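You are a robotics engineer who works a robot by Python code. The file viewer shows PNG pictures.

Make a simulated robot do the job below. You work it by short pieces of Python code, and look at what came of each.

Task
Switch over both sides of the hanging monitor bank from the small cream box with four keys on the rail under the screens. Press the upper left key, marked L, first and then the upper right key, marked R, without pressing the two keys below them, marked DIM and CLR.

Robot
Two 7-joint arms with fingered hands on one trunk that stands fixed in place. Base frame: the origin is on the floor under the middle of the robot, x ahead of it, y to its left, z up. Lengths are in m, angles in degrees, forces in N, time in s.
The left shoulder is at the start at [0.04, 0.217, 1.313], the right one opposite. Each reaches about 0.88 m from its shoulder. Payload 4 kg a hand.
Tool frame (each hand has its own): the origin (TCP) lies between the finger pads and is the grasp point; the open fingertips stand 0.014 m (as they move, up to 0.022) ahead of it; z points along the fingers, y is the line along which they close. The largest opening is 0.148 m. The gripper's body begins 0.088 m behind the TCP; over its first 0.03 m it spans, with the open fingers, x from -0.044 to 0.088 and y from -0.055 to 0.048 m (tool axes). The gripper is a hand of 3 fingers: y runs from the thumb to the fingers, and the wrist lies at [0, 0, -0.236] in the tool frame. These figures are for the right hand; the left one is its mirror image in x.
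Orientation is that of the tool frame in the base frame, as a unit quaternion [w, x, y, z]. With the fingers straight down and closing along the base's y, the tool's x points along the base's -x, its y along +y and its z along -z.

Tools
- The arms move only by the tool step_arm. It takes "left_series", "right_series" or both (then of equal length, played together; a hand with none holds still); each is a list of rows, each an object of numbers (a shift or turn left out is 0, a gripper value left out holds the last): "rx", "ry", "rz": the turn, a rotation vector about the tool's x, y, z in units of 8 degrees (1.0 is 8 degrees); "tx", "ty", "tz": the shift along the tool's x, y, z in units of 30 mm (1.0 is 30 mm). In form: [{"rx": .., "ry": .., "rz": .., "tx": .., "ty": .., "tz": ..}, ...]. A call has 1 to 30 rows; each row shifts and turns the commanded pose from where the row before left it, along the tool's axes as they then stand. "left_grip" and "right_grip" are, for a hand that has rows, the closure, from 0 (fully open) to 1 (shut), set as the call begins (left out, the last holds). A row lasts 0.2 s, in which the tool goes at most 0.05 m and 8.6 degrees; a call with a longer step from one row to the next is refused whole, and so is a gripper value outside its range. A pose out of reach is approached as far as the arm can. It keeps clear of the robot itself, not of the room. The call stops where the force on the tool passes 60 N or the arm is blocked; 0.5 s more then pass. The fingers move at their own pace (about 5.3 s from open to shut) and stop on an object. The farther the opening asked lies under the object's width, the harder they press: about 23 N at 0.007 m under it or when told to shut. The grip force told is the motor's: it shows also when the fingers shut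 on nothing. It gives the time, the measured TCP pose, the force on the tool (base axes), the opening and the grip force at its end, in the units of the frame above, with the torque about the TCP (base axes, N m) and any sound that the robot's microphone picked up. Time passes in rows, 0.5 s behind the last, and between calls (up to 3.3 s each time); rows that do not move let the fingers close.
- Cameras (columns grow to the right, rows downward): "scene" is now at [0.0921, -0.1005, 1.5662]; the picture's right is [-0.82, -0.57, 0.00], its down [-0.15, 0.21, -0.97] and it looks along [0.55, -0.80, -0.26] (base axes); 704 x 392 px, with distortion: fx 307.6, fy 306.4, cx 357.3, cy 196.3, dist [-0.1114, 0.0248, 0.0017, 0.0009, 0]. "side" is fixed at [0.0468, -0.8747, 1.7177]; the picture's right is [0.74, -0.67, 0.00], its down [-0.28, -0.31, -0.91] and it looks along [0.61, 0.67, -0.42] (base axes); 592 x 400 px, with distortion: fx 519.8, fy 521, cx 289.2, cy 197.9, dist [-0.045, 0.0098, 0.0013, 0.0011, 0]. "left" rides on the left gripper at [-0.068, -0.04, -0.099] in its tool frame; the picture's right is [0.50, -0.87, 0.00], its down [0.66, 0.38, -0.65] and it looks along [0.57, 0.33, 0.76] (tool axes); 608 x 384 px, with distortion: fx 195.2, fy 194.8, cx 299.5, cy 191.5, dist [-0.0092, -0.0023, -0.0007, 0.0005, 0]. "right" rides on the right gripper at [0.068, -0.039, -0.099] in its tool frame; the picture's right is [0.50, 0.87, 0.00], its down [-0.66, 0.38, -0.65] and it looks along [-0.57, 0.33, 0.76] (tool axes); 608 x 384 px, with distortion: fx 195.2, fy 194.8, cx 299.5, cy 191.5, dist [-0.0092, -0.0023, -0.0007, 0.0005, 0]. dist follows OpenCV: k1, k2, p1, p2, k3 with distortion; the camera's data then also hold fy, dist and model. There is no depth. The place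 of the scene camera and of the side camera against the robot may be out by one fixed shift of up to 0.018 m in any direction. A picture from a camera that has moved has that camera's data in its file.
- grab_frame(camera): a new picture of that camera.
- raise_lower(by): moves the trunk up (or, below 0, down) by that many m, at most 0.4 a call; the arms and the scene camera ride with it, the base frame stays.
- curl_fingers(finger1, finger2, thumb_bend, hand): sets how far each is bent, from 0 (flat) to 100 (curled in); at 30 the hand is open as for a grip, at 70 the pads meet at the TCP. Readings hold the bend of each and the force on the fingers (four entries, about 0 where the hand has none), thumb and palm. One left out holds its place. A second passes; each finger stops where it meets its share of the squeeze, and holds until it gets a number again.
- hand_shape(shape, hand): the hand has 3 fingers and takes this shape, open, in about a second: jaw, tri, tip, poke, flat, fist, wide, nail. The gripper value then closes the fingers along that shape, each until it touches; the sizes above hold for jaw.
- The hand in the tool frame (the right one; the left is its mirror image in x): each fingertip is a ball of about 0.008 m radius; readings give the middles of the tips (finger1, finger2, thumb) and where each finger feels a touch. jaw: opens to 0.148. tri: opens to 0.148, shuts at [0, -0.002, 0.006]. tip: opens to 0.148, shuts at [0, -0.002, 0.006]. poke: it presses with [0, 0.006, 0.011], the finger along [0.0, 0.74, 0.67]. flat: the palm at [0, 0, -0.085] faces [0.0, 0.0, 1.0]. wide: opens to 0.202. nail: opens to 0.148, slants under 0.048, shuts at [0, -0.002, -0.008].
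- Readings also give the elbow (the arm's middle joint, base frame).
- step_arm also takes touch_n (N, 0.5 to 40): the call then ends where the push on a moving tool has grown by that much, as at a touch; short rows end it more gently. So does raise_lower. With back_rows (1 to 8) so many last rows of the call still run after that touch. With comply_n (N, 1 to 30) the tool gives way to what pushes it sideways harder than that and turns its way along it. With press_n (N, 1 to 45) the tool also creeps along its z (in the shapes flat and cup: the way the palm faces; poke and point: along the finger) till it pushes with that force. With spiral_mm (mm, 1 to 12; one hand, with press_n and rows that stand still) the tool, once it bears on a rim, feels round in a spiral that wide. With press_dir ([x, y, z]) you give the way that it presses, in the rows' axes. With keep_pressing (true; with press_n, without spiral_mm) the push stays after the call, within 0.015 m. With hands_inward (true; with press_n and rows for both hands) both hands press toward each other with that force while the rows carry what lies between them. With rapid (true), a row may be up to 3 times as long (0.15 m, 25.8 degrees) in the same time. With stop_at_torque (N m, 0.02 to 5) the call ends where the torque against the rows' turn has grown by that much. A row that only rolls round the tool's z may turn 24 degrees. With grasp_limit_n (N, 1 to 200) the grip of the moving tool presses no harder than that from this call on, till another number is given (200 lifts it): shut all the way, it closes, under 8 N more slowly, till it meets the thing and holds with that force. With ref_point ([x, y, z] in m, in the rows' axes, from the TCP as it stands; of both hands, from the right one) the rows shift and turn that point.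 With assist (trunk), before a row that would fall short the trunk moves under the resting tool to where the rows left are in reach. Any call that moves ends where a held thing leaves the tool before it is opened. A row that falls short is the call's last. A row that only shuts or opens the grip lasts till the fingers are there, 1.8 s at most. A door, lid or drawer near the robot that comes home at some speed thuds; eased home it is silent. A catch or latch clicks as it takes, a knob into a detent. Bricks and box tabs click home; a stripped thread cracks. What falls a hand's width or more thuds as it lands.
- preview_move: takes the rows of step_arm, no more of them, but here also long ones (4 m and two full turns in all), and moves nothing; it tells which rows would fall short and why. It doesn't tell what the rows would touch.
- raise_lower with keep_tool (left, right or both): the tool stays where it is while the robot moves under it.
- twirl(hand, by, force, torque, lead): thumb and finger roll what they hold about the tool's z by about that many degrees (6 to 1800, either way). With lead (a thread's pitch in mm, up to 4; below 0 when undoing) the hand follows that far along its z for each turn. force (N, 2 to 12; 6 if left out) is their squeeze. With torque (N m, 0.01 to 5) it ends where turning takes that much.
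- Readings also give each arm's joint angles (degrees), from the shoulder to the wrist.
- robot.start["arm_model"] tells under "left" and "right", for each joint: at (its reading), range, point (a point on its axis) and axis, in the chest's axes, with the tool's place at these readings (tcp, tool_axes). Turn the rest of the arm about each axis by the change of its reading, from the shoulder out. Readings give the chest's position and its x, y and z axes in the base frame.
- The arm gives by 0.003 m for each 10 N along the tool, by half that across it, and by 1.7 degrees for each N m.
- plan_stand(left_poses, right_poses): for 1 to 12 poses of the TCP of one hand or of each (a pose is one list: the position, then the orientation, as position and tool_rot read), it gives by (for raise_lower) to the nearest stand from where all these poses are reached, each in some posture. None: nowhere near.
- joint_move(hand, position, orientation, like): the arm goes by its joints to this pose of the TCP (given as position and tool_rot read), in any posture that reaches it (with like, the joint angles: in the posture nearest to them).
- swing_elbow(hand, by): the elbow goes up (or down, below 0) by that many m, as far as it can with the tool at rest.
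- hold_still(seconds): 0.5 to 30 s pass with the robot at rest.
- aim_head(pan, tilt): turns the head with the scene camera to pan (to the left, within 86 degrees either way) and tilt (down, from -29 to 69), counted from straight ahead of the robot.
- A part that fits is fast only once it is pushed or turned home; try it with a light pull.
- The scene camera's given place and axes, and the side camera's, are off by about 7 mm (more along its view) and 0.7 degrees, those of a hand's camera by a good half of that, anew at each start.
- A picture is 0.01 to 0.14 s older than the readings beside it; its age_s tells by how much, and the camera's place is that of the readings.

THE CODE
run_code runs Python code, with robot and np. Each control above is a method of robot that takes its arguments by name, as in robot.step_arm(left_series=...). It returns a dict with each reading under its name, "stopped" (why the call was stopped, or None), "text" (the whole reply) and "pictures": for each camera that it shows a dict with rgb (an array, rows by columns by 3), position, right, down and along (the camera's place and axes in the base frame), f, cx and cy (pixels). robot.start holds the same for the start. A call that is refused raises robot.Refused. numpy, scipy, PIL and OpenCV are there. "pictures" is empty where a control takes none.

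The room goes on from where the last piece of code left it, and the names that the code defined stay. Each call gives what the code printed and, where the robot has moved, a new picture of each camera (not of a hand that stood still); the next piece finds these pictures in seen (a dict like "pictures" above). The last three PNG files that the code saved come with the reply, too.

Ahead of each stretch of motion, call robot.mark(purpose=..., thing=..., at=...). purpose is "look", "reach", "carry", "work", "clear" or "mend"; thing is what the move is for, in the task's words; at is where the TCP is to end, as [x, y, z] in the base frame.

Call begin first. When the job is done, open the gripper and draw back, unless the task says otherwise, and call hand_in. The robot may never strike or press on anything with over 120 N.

Request:
begin()

```text
The code runs in /workdir/runs/start0.
clock: 0.0
left_position: [0.3114, -0.0365, 1.4455]
left_tool_rot: [-0.002, 0.001, 1.0, 0.001]
left_contact_force: [0.0, 0.0, -1.4]
left_torque: [-0.01, 0.0, 0.04]
left_opening: 0.1479
left_finger_force: 0.1
left_shape: jaw
left_bend: [30.0, 30.0, 30.0]
left_finger forces: [0.1, 0.0, 0.0, 0.1, 0.0, 0.0]
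left_fingertips: [[-0.071, 0.0404, 0.006], [0.0718, 0.0411, 0.0058], [-0.0003, -0.0816, 0.0061]]
left_joint angles: [140.4, 6.6, -84.2, 84.1, -87.0, 129.8, -50.5]
left_elbow: [0.2705, 0.2291, 1.598]
right_position: [0.354, -0.3727, 1.4228]
right_tool_rot: [0.0, 0.001, 1.0, 0.001]
right_contact_force: [-0.1, -0.1, 0.1]
right_torque: [0.0, 0.03, -0.02]
right_opening: 0.148
right_finger_force: 0.0
right_shape: jaw
right_bend: [30.0, 30.0, 30.0]
right_finger forces: [0.0, 0.1, 0.0, 0.1, 0.1, 0.0]
right_fingertips: [[0.0699, 0.0418, 0.0056], [-0.0711, 0.0413, 0.0065], [0.0003, -0.0818, 0.0064]]
right_joint angles: [-6.6, 135.7, 30.5, 93.2, -87.8, 127.7, 68.8]
right_elbow: [0.096, -0.4634, 1.5812]
trunk travel left (down, up): [-0.483, 0.023]
chest position: [0.0045, -0.0024, 1.3127]
chest axes: [[1.0, -0.0002, -0.0031], [0.0002, 1.0, 0.0017], [0.0031, -0.0017, 1.0]]
head pan, tilt: [-55.5, 14.9]
at 0 s; pictures: scene, right, left, side
```

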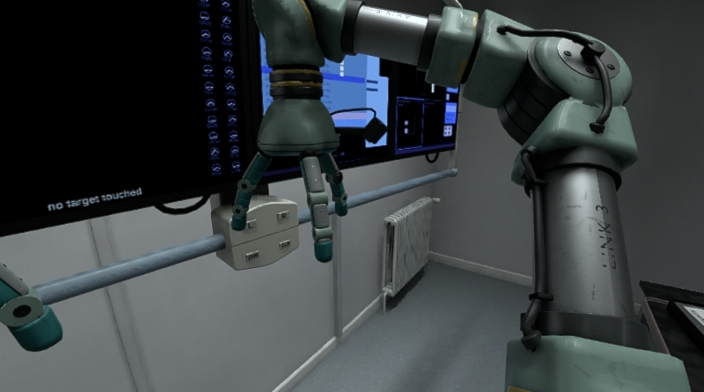

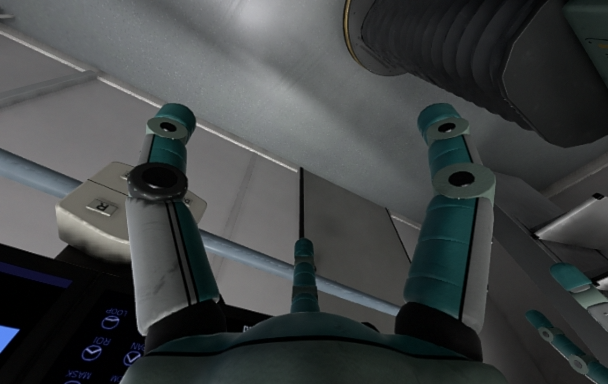

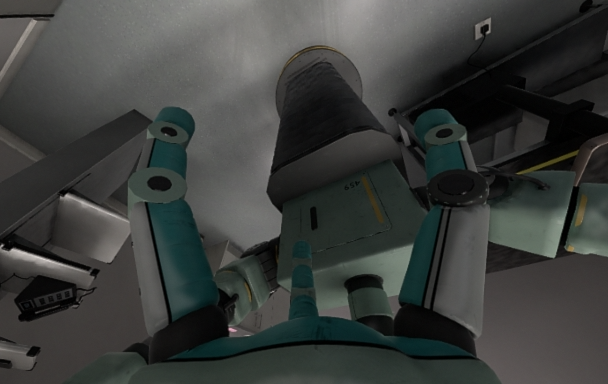

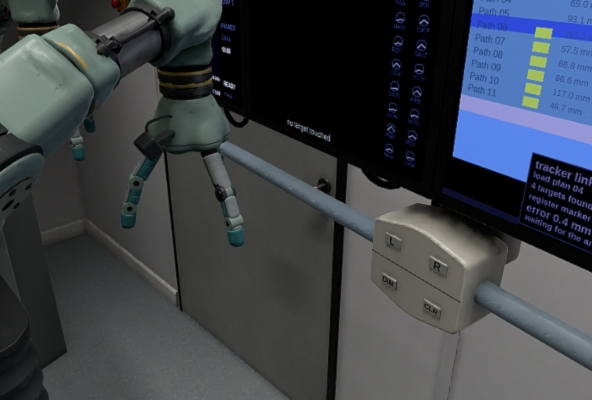

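```python
from PIL import Image
import cv2
S=robot.start
print(S.keys())
for k,p in S['pictures'].items():
    print(k,{a:b for a,b in p.items() if a!='rgb'})
print(S['arm_model'])
def crop(p,box,s,name):
    im=Image.fromarray(p['rgb'] if isinstance(p,dict) else p).crop(box)
    im.resize((im.width*s,im.height*s),Image.BICUBIC).save(name)
P=S['pictures']
crop(P['scene'],(200,180,320,280),8,'a.png')
crop(P['side'],(360,190,530,345),6,'b.png')
crop(P['right'],(40,150,220,280),6,'c.png')
```

```text
dict_keys(['stopped', 'text', 'clock', 'left_position', 'left_tool_rot', 'left_contact_force', 'left_torque', 'left_opening', 'left_finger_force', 'left_shape', 'left_bend', 'left_finger forces', 'left_fingertips', 'left_joint angles', 'left_elbow', 'right_position', 'right_tool_rot', 'right_contact_force', 'right_torque', 'right_opening', 'right_finger_force', 'right_shape', 'right_bend', 'right_finger forces', 'right_fingertips', 'right_joint angles', 'right_elbow', 'trunk travel left (down, up)', 'chest position', 'chest axes', 'head pan, tilt', 'pictures', 'arm_model'])
scene {'position': array([ 0.0921, -0.1005,  1.5662]), 'right': array([-0.8243, -0.5662,  0.0016]), 'down': array([-0.1483,  0.2132, -0.9657]), 'along': array([ 0.5464, -0.7962, -0.2597]), 'f': 307.6, 'cx': 357.3, 'cy': 196.3, 'fy': 306.4, 'dist': array([-0.1114,  0.0248,  0.0017,  0.0009,  0.    ]), 'model': 'radial', 'age_s': 0.024}
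right {'position': array([ 0.2858, -0.4109,  1.5231]), 'right': array([-4.975e-01,  8.675e-01,  4.000e-04]), 'down': array([0.6559, 0.3759, 0.6545]), 'along': array([ 0.5677,  0.3259, -0.756 ]), 'f': 195.2, 'cx': 299.5, 'cy': 191.5, 'fy': 194.8, 'dist': array([-0.0092, -0.0023, -0.0007,  0.0005,  0.    ]), 'model': 'radial', 'age_s': 0.026}
left {'position': array([ 0.3821, -0.0781,  1.5465]), 'right': array([-4.992e-01, -8.665e-01, -8.000e-04]), 'down': array([-0.6551,  0.3767,  0.655 ]), 'along': array([-0.5672,  0.3274, -0.7556]), 'f': 195.2, 'cx': 299.5, 'cy': 191.5, 'fy': 194.8, 'dist': array([-0.0092, -0.0023, -0.0007,  0.0005,  0.    ]), 'model': 'radial', 'age_s': 0.044}
side {'position': array([ 0.0468, -0.8747,  1.7177]), 'right': array([ 0.7391, -0.6736,  0.    ]), 'down': array([-0.2842, -0.3117, -0.9067]), 'along': array([ 0.6108,  0.6701, -0.4218]), 'f': 519.8, 'cx': 289.2, 'cy': 197.9, 'fy': 521.0, 'dist': array([-0.045 ,  0.0098,  0.0013,  0.0011,  0.    ]), 'model': 'radial', 'age_s': 0.067}
{'left': {'at': [140.35, 6.61, -84.2, 84.13, -87.01, 129.78, -50.45], 'range': [[-66.0, 170.0], [-23.0, 147.0], [-147.0, 147.0], [2.0, 144.0], [-164.0, 164.0], [-164.0, 164.0], [-172.0, 172.0]], 'point': [[0.0359, 0.1486, 0.0007], [0.0359, 0.2188, 0.0006], [0.1051, 0.2316, 0.0846], [0.2663, 0.2316, 0.2852], [0.2905, 0.1519, 0.3283], [0.3017, -0.0315, 0.3721], [0.302, -0.0317, 0.3171]], 'axis': [[0.0, -1.0, 0.0017], [-0.772, 0.0011, 0.6357], [-0.6314, -0.1165, -0.7666], [0.7754, -0.1015, -0.6232], [-0.0593, 0.9709, -0.232], [0.549, 0.6686, 0.5017], [-0.0052, 0.0021, 1.0]], 'slides': [False, False, False, False, False, False, False], 'tcp': [0.303, -0.032, 0.1364], 'tool_axes': [[-1.0, 0.0004, -0.0052], [0.0004, 1.0, -0.0021], [0.0052, -0.0021, -1.0]]}, 'right': {'at':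 [-6.63, 135.73, 30.49, 93.21, -87.81, 127.7, 68.85], 'range': [[-66.0, 170.0], [-23.0, 147.0], [-147.0, 147.0], [2.0, 144.0], [-164.0, 164.0], [-164.0, 164.0], [-172.0, 172.0]], 'point': [[0.0359, -0.1442, 0.0012], [0.0359, -0.2143, 0.0013], [0.0447, -0.2907, 0.0794], [0.0922, -0.4579, 0.2692], [0.1753, -0.4425, 0.3101], [0.3434, -0.3665, 0.3505], [0.3438, -0.3666, 0.2955]], 'axis': [[0.0, -1.0, 0.0017], [-0.9937, 0.0002, 0.1124], [0.0805, -0.6969, 0.7127], [-0.4366, 0.6181, 0.6537], [0.8901, 0.4023, 0.2141], [0.3178, 0.806, -0.4994], [0.0072, -0.0018, -1.0]], 'slides': [False, False, False, False, False, False, False], 'tcp': [0.3451, -0.3669, 0.1149], 'tool_axes': [[-1.0, 0.0021, -0.0072], [0.0021, 1.0, -0.0018], [0.0072, -0.0018, -1.0]]}}
at 0 s; pictures: a.png, b.png, c.png
```

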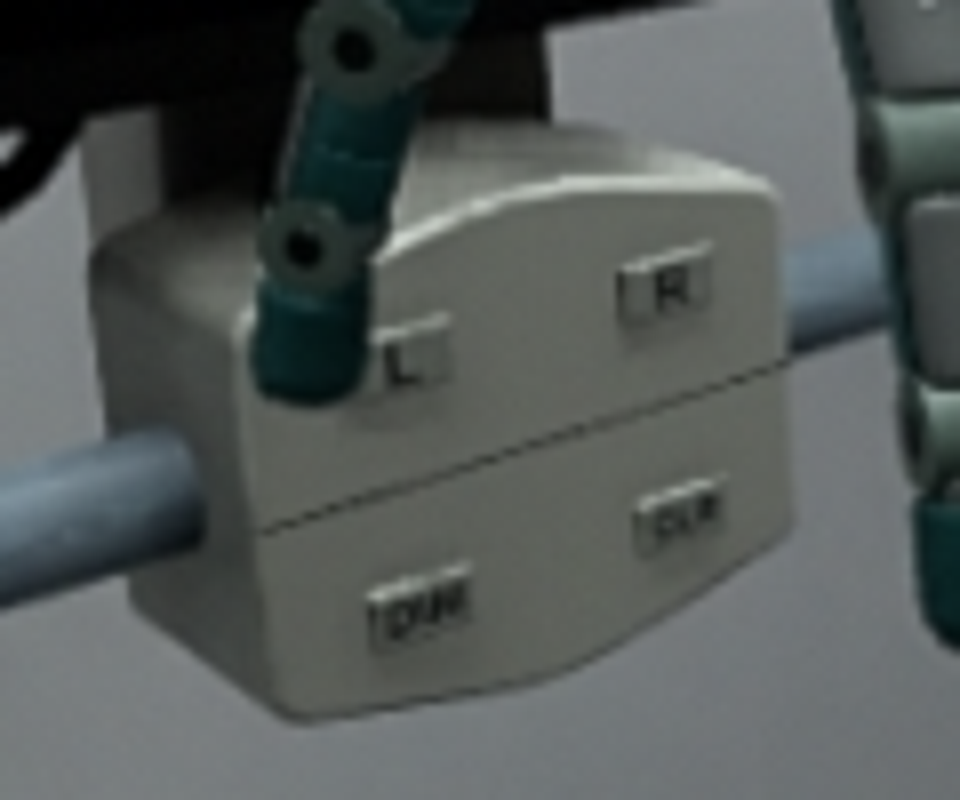

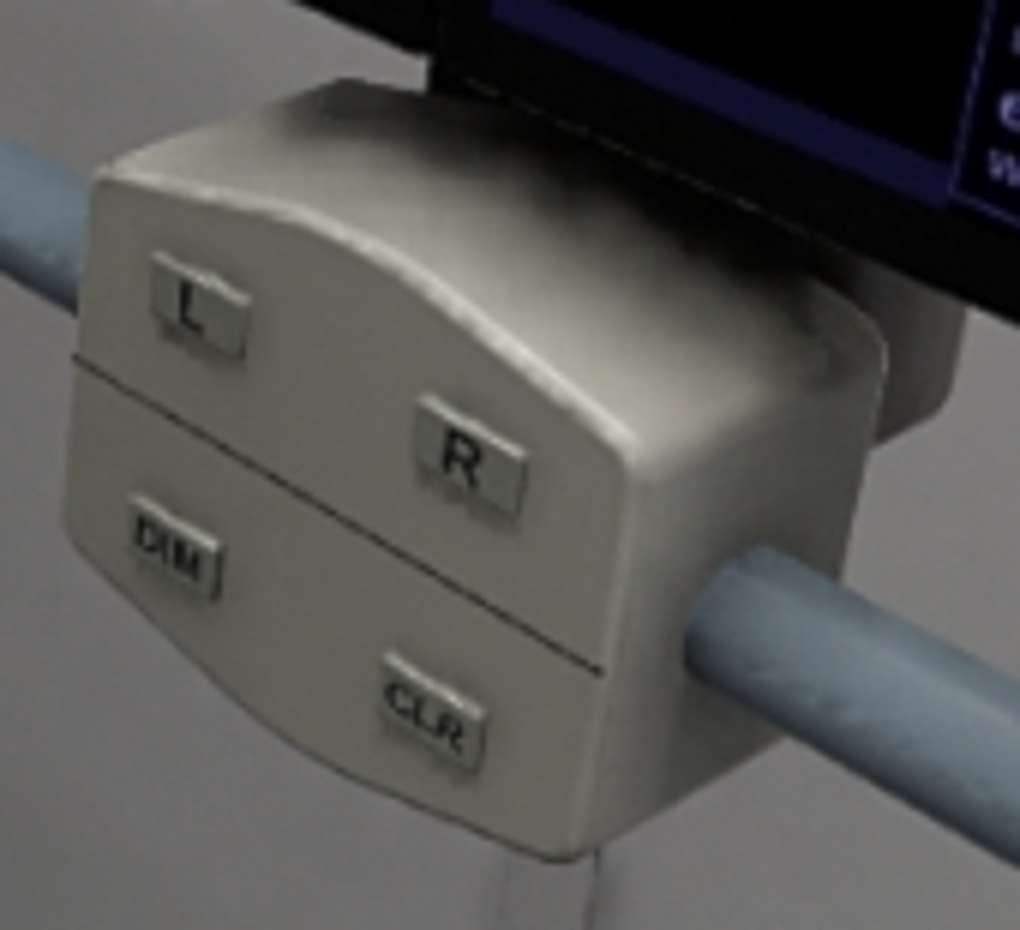

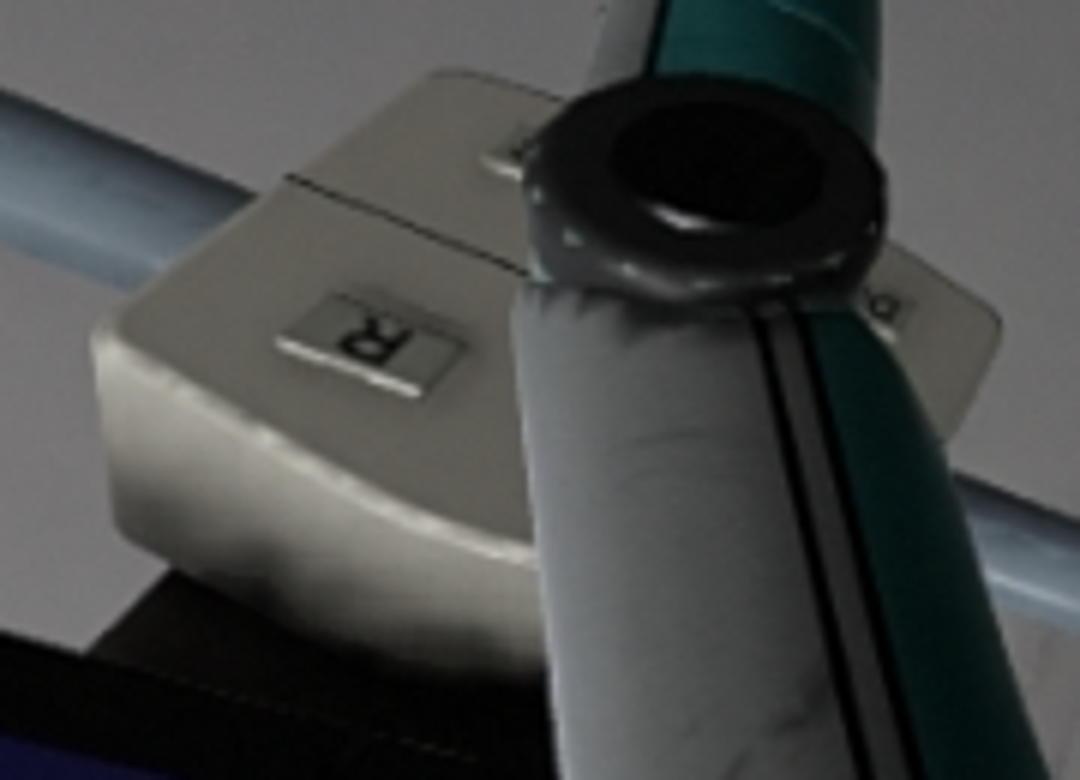

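```python
from scipy.spatial.transform import Rotation as Rot
np.set_printoptions(precision=4,suppress=True)
def K(p): return np.array([[p['f'],0,p['cx']],[0,p.get('fy',p['f']),p['cy']],[0,0,1]])
def Rc(p): return np.array([p['right'],p['down'],p['along']]).T
def ray(p,uv):
    x=cv2.undistortPoints(np.array([[uv]],float),K(p),np.array(p['dist'],float))[0,0]
    d=Rc(p)@np.array([x[0],x[1],1]); return np.array(p['position']),d/np.linalg.norm(d)
def proj(p,X):
    X=np.atleast_2d(X); c=(X-p['position'])@Rc(p)
    return cv2.projectPoints(c,np.zeros(3),np.zeros(3),K(p),np.array(p['dist'],float))[0][:,0]
def tri(rays):
    A=sum(np.eye(3)-np.outer(d,d) for o,d in rays); b=sum((np.eye(3)-np.outer(d,d))@o for o,d in rays)
    X=np.linalg.solve(A,b); return X,[np.linalg.norm(np.cross(X-o,d)) for o,d in rays]
def un(uv,box,s): return (box[0]+uv[0]/s-.5,box[1]+uv[1]/s-.5)
sc=dict(L=(411,357),R=(669,288),DIM=(423,610),CLR=(683,520),sl=(262,533),sr=(790,360))
sd=dict(L=(196,310),R=(467,458),DIM=(172,550),CLR=(430,715),sl=(75,355),sr=(603,673))
rr=dict(R=(372,343),sr=(287,177))
X0={}
for k in sc:
    rs=[ray(P['scene'],un(sc[k],(200,180),8)),ray(P['side'],un(sd[k],(360,190),6))]
    X0[k]=tri(rs)[0]
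    print(k,tri(rs))
    if k in rr:
        r3=ray(P['right'],un(rr[k],(40,150),6))
        print('  3',tri(rs+[r3]),tri([rs[0],r3]),tri([rs[1],r3]))
def RQ(q): return Rot.from_quat([q[1],q[2],q[3],q[0]]).as_matrix()
def QR(R):
    q=Rot.from_matrix(R).as_quat(); return [q[3],q[0],q[1],q[2]]
from PIL import ImageDraw
def tips(r,h): return np.array(r[h+'_position'])+np.array(r[h+'_fingertips'])@RQ(r[h+'_tool_rot']).T
T=np.vstack([tips(S,'right'),tips(S,'left')])
def over(p,pts,box,s,name):
    im=Image.fromarray(p['rgb']).crop(box); im=im.resize((im.width*s,im.height*s),Image.BICUBIC)
    d=ImageDraw.Draw(im)
    for u,v in proj(p,pts):
        u=(u+.5-box[0])*s; v=(v+.5-box[1])*s
        d.ellipse([u-3,v-3,u+3,v+3],outline='red')
    im.save(name)
over(P['scene'],T,(0,150,380,380),4,'a.png')
over(P['side'],T,(50,100,280,270),6,'b.png')
over(P['right'],T,(100,60,520,300),3,'c.png')
```

```text
L (array([ 0.6218, -0.4756,  1.3351]), [np.float64(0.005873308784015915), np.float64(0.005873308784016349)])
R (array([ 0.6136, -0.5599,  1.3337]), [np.float64(0.005147588226722122), np.float64(0.005147588226721588)])
  3 (array([ 0.6103, -0.5607,  1.3309]), [np.float64(0.0093937180472115), np.float64(0.001063048044271769), np.float64(0.00842481063632531)]) (array([ 0.6044, -0.5565,  1.3345]), [np.float64(0.008815844812587705), np.float64(0.008815844812587638)]) (array([ 0.607 , -0.562 ,  1.3276]), [np.float64(0.0037049745014969115), np.float64(0.0037049745014965715)])
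DIM (array([ 0.6251, -0.4735,  1.2608]), [np.float64(0.005728150700445341), np.float64(0.0057281507004455995)])
CLR (array([ 0.6142, -0.5598,  1.2603]), [np.float64(0.005004138803912417), np.float64(0.005004138803912565)])
sl (array([ 0.6323, -0.4312,  1.2978]), [np.float64(0.005140134366835992), np.float64(0.005140134366835682)])
sr (array([ 0.6098, -0.6035,  1.2989]), [np.float64(0.005419144936415094), np.float64(0.005419144936414955)])
  3 (array([ 0.6064, -0.6033,  1.2959]), [np.float64(0.009741139526787455), np.float64(0.0016220647987909708), np.float64(0.008716730610738795)]) (array([ 0.5896, -0.5895,  1.3069]), [np.float64(0.008512170768763634), np.float64(0.008512170768763339)]) (array([ 0.6047, -0.6042,  1.2911]), [np.float64(0.003899182164212116), np.float64(0.003899182164211946)])
at 0 s; pictures: a.png, b.png, c.png
```

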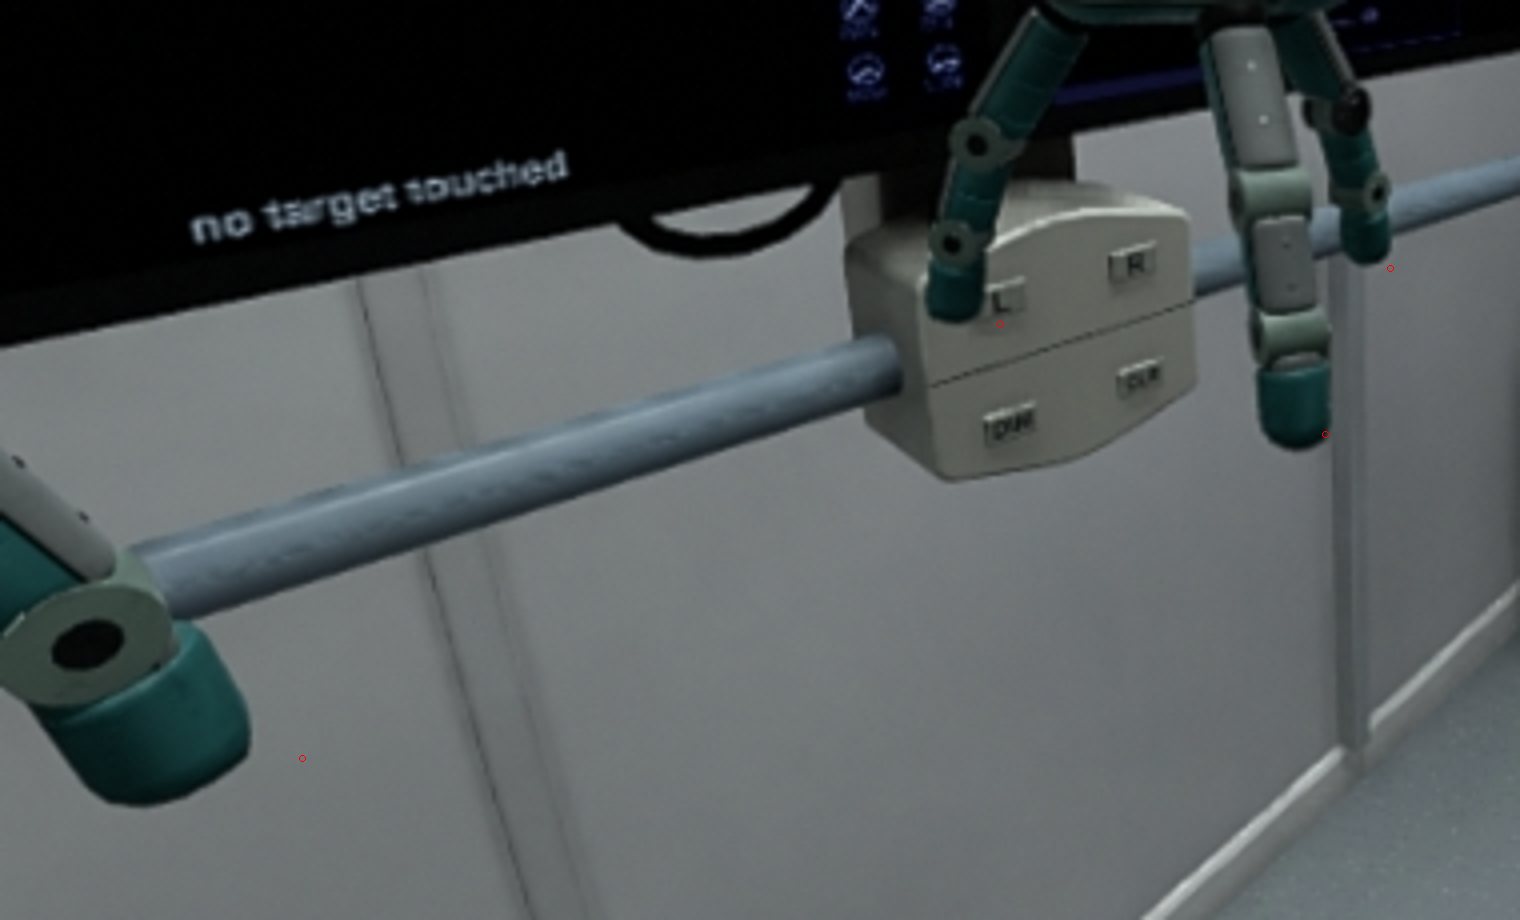

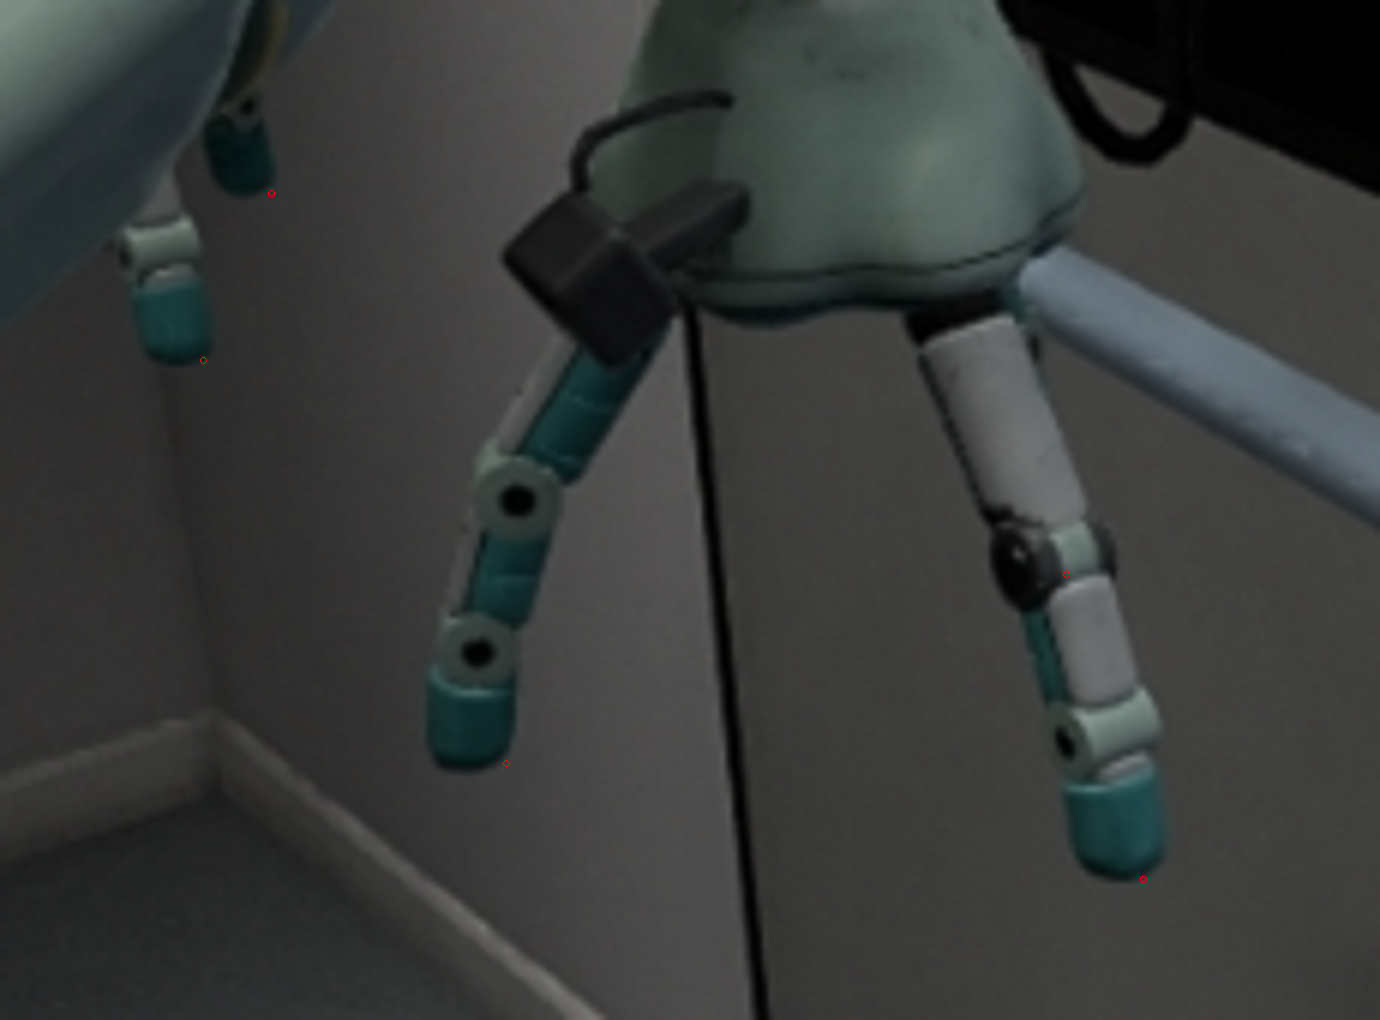

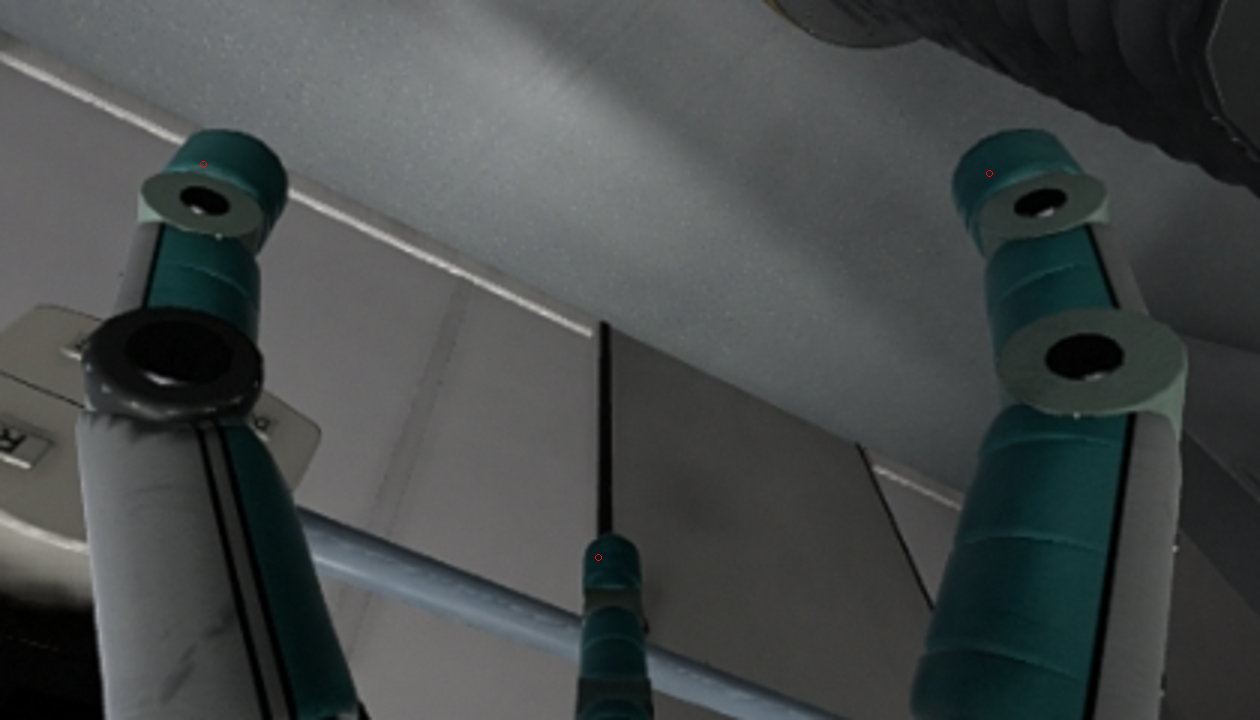

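```python
from scipy.optimize import least_squares
def adj(p,v):
    q=dict(p); R=Rc(p)
    q['position']=np.array(p['position'])+R@v[:3]
    R2=R@Rot.from_rotvec(v[3:6]).as_matrix()
    q['right'],q['down'],q['along']=R2.T
    return q
known=[('scene',P['scene'],T[1],un((954,297),(0,150),4),.8),('scene',P['scene'],T[0],un((1294,416),(0,150),4),.8),('scene',P['scene'],T[2],un((1365,241),(0,150),4),.8),('scene',P['scene'],T[5],un((165,732),(0,150),4),3),
('side',P['side'],T[0],un((468,733),(50,100),6),.8),('side',P['side'],T[2],un((1118,838),(50,100),6),.8),('side',P['side'],T[5],un((174,337),(50,100),6),.8),('side',P['side'],T[3],un((243,170),(50,100),6),.8),
('right',P['right'],T[1],un((612,560),(100,60),3),1),('right',P['right'],T[0],un((1014,180),(100,60),3),2),('right',P['right'],T[2],un((229,178),(100,60),3),2)]
obs=[]
for k in sc:
    obs.append(('scene',P['scene'],k,un(sc[k],(200,180),8),.5)); obs.append(('side',P['side'],k,un(sd[k],(360,190),6),.5))
for k in rr: obs.append(('right',P['right'],k,un(rr[k],(40,150),6),.6))
cams=['scene','side','right']
def bundle():
    names=list(X0)
    def f(x):
        C={c:x[6*i:6*i+6] for i,c in enumerate(cams)}; Xs={n:x[18+3*i:21+3*i] for i,n in enumerate(names)}
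        r=[]
        for c in cams:
            s=(.004,.006) if c=='right' else (.01,.01)
            r+=list(C[c][:3]/s[0])+list(C[c][3:]/s[1])
        for c,p,X,uv,s in known: r+=list((proj(adj(p,C[c]),X)[0]-uv)/s)
        for c,p,n,uv,s in obs: r+=list((proj(adj(p,C[c]),Xs[n])[0]-uv)/s)
        return np.array(r)
    x=np.r_[np.zeros(18),np.concatenate([X0[n] for n in names])]
    o=least_squares(f,x,x_scale=.01); cov=np.linalg.inv(o.jac.T@o.jac); sd_=np.sqrt(np.diag(cov))
    print('res',np.round(o.fun,1))
    C={c:o.x[6*i:6*i+6] for i,c in enumerate(cams)}; Xs={n:o.x[18+3*i:21+3*i] for i,n in enumerate(names)}
    print(C)
    for i,n in enumerate(names): print(n,Xs[n],sd_[18+3*i:21+3*i])
    return C,Xs
C,XS=bundle()
# rail direction from the side and scene pictures (rail is level)
for cam,pts in (('scene',[(35,296),(222,242),(345,203),(454,173)]),('side',[(225,149),(370,229),(480,294),(590,353)])):
    out=[]
    for uv in pts:
        o,d=ray(adj(P[cam],C[cam]),uv); out.append(o+d*(XS['sl'][2]-o[2])/d[2])
    out=np.array(out); print(cam,out,np.degrees(np.arctan2(*(out[0]-out[-1])[:2])))
```

```text
res [ 0.5  0.5  1.4 -1.   0.9 -0.8  0.5  0.9  0.7  0.1  0.   0.7 -0.9 -0.3
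 -0.2 -0.  -0.9  0.2  1.6  0.1 -1.1 -1.4  0.2  0.8 -0.4  1.2  1.1 -0.3
 -0.5  0.7 -0.6 -0.5  0.1  0.3  0.3  0.4 -0.5  0.2  0.1 -0.7  0.4  0.7
  0.1 -0.5  0.3 -0.4  0.1 -0.1  0.1  0.2  0.1 -0.2 -0.3 -0.5 -0.1  0.3
 -0.2 -0.3 -0.1  0.3 -0.5  0.6 -0.2  0.   0.3 -0.1 -0.5  0.1]
{'scene': array([ 0.0046,  0.0054,  0.0143, -0.0097,  0.0085, -0.0085]), 'side': array([0.0048, 0.0087, 0.0067, 0.0007, 0.0003, 0.0071]), 'right': array([-0.0035, -0.0014, -0.0007, -0.0003, -0.0055,  0.001 ])}
L [ 0.6142 -0.4848  1.3258] [0.003  0.0017 0.002 ]
R [ 0.6054 -0.568   1.3248] [0.0032 0.0019 0.002 ]
DIM [ 0.6166 -0.4823  1.2529] [0.0032 0.0018 0.0025]
CLR [ 0.6056 -0.5672  1.2526] [0.0034 0.0022 0.0026]
sl [ 0.6244 -0.441   1.2894] [0.0031 0.0016 0.0022]
sr [ 0.6018 -0.6099  1.2895] [0.0033 0.0022 0.0024]
scene [[ 0.7119 -0.137   1.2894]
 [ 0.6592 -0.4395  1.2894]
 [ 0.6185 -0.8249  1.2894]
 [ 0.4982 -1.5078  1.2894]] 8.859879276289075
side [[ 0.7338  0.0989  1.2894]
 [ 0.6732 -0.3969  1.2894]
 [ 0.6376 -0.6194  1.2894]
 [ 0.6239 -0.7683  1.2894]] 7.225431026431504
at 0 s; pictures: none, as the robot has not moved
```

```python
a=np.radians(-7.2); n=np.array([np.cos(a),np.sin(a),0]); ez=np.array([0,0,1.]); lft=np.cross(ez,n)
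robot.mark(purpose="reach",thing="upper left key L",at=list(map(float,XS['L']-0.05*n)))
r=robot.hand_shape(shape='poke',hand='right')
print(r['text'])
g={c:robot.grab_frame(camera=c)['pictures'][c] for c in ('scene','side','right')}
Tn=tips(r,'right')
over(adj(g['scene'],C['scene']),Tn,(200,90,400,290),5,'a.png')
over(adj(g['side'],C['side']),Tn,(90,80,280,270),5,'b.png')
```

```text
clock: 1.6
left_position: [0.3119, -0.0364, 1.4455]
left_tool_rot: [-0.002, 0.001, 1.0, 0.001]
left_contact_force: [0.3, -0.7, -0.4]
left_torque: [-0.02, 0.03, 0.0]
left_opening: 0.1479
left_finger_force: 0.1
left_shape: jaw
left_bend: [30.0, 30.0, 30.0]
left_finger forces: [0.1, 0.1, 0.1, 0.0, 0.0, 0.0]
left_fingertips: [[-0.071, 0.0404, 0.006], [0.0718, 0.0411, 0.0058], [-0.0003, -0.0816, 0.0061]]
left_joint angles: [140.4, 6.6, -84.3, 84.0, -87.0, 129.9, -50.7]
left_elbow: [0.2705, 0.2291, 1.598]
right_position: [0.3538, -0.3729, 1.423]
right_tool_rot: [-0.001, 0.001, 1.0, 0.002]
right_contact_force: [0.4, 0.3, -0.5]
right_torque: [0.02, 0.0, 0.01]
right_opening: 0.0002
right_finger_force: 0.1
right_shape: poke
right_bend: [78.0, 78.0, 94.0]
right_finger forces: [0.1, 0.0, 0.1, 0.0, 0.0, 0.0]
right_fingertips: [[0.016, 0.009, -0.0297], [-0.0158, 0.0091, -0.0288], [-0.0006, 0.0036, 0.0055]]
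right_joint angles: [-6.6, 135.7, 30.4, 93.1, -87.8, 127.8, 68.7]
right_elbow: [0.096, -0.4634, 1.5812]
trunk travel left (down, up): [-0.483, 0.023]
chest position: [0.0045, -0.0024, 1.3127]
chest axes: [[1.0, 0.0, -0.0031], [0.0, 1.0, 0.0017], [0.0031, -0.0017, 1.0]]
head pan, tilt: [-55.5, 14.9]
at 2 s; pictures: scene, right, side, a.png, b.png
```

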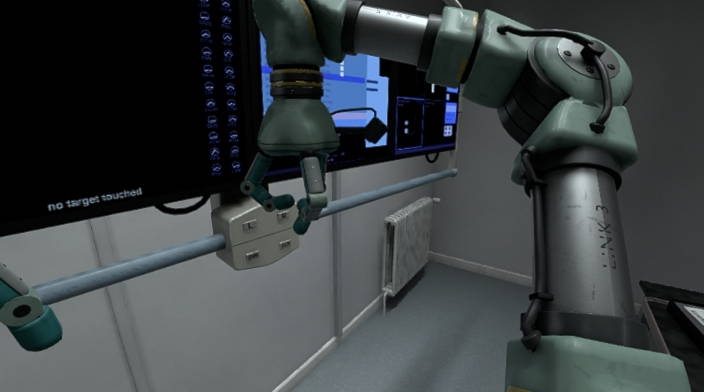

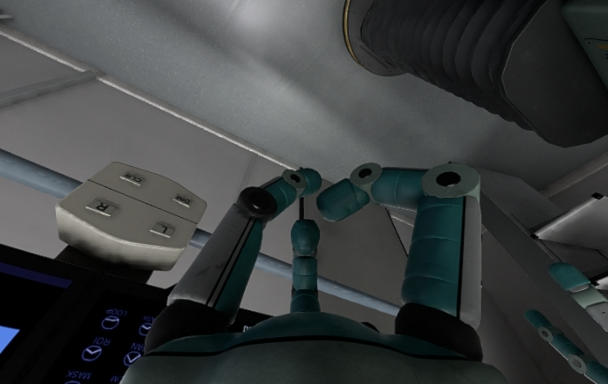

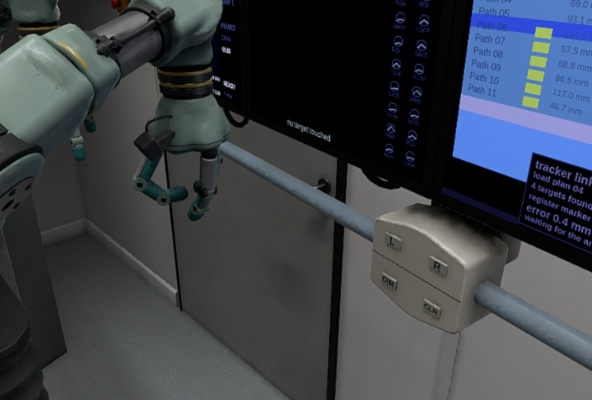

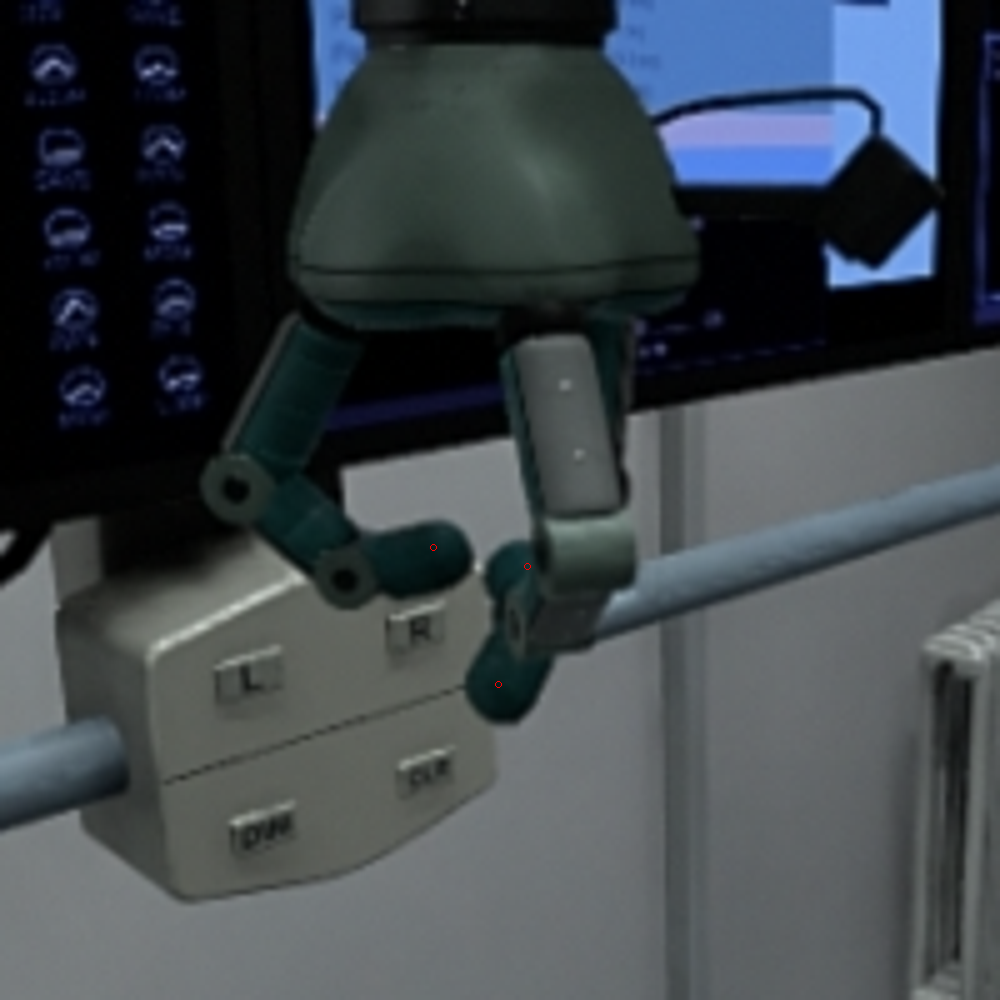

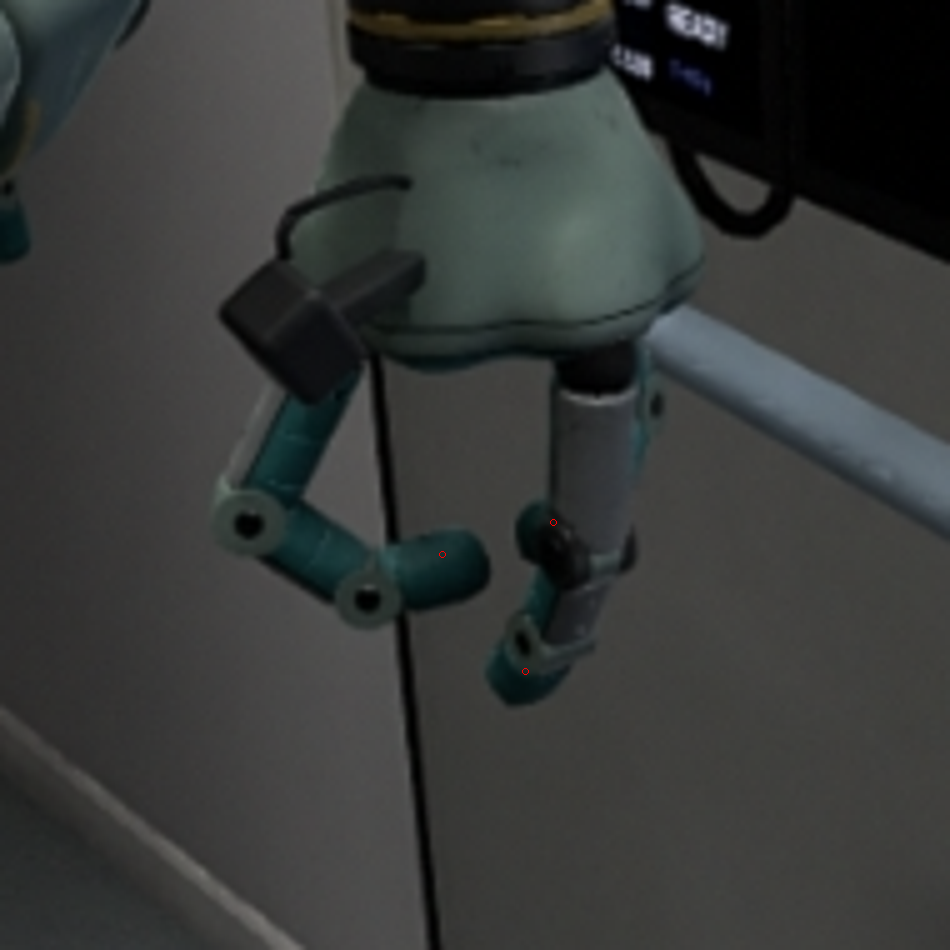

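```python
tipT=np.array([-0.0003,0.0036,0.0055])
def orient(theta,phi):
    # theta: lean of tool z from the face normal; phi: 0 = leaning down, 90 = leaning to the right
    t,f=np.radians([theta,phi]); w=-np.cos(f)*ez-np.sin(f)*lft
    z=np.cos(t)*n+np.sin(t)*w; y=np.sin(t)*n-np.cos(t)*w
    return np.array([np.cross(y,z),y,z]).T
def rows_of(p0,R0,poses):
    rows=[]
    for p,R in poses:
        t=R0.T@(p-p0)/.03; v=np.degrees(Rot.from_matrix(R0.T@R).as_rotvec())/8
        rows.append(dict(zip(('tx','ty','tz','rx','ry','rz'),map(float,np.r_[t,v])))); p0,R0=p,R
    return rows
def ease(N):
    w=np.minimum(1,np.minimum(np.arange(1,N+1),np.arange(N,0,-1))/3.); return np.cumsum(w)/w.sum()
def line(p0,R0,p1,R1,N):
    v=Rot.from_matrix(R0.T@R1).as_rotvec()
    return [(p0+(p1-p0)*s,R0@Rot.from_rotvec(v*s).as_matrix()) for s in ease(N)]
p0=np.array(r['right_position']);R0=RQ(r['right_tool_rot'])
for th,ph in ((25,0),(25,30),(25,60),(25,90)):
    R1=orient(th,ph); p1=XS['L']-0.045*n-R1@tipT
    print(th,ph,np.degrees(Rot.from_matrix(R0.T@R1).magnitude()),'wrist',p1-0.236*R1[:,2])
    print(robot.preview_move(right_series=rows_of(p0,R0,line(p0,R0,p1,R1,16)))['text'])
over(adj(g['right'],C['right']),np.array(list(XS.values())),(40,150,220,280),7,'c.png')
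```

```text
25 0 112.0704181802465 wrist [ 0.3509 -0.4512  1.4246]
right hand would fall short: row 13, 14, 15, 16 (row 13: joint 7 at its end (1 is at the shoulder); short by 0.016 m and 7.0 degrees; another posture of the arm reaches the last pose; with assist the robot looks for a place from which the rows are in reach)
right fingertips at the last pose, as now bent (base frame): [[0.542, -0.458, 1.348], [0.537, -0.487, 1.347], [0.568, -0.476, 1.329]]
25 30 99.909030842776 wrist [ 0.3571 -0.4023  1.4112]
right hand would fall short: row 14, 15, 16 (row 14: joint 1, 7 at its end (1 is at the shoulder); short by 0.012 m and 5.0 degrees; another posture of the arm reaches the last pose; with assist the robot looks for a place from which the rows are in reach)
right fingertips at the last pose, as now bent (base frame): [[0.543, -0.45, 1.338], [0.539, -0.477, 1.352], [0.568, -0.476, 1.329]]
25 60 93.64490587862824 wrist [ 0.3617 -0.3665  1.3749]
right hand would fall short: row 14, 15, 16 (row 14: joint 5, 7 at its end (1 is at the shoulder); short by 0.012 m and 5.0 degrees; another posture of the arm reaches the last pose; with assist the robot looks for a place from which the rows are in reach)
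right fingertips at the last pose, as now bent (base frame): [[0.543, -0.449, 1.325], [0.54, -0.464, 1.35], [0.568, -0.476, 1.328]]
25 90 94.54755364559404 wrist [ 0.3633 -0.3535  1.3255]
right hand would fall short: row 13, 14, 15, 16 (row 13: joint 5, 7 at its end (1 is at the shoulder); short by 0.017 m and 7.0 degrees; another posture of the arm reaches the last pose; with assist the robot looks for a place from which the rows are in reach)
right fingertips at the last pose, as now bent (base frame): [[0.543, -0.454, 1.313], [0.542, -0.455, 1.343], [0.569, -0.476, 1.328]]
at 2 s; pictures: scene, side, c.png
```

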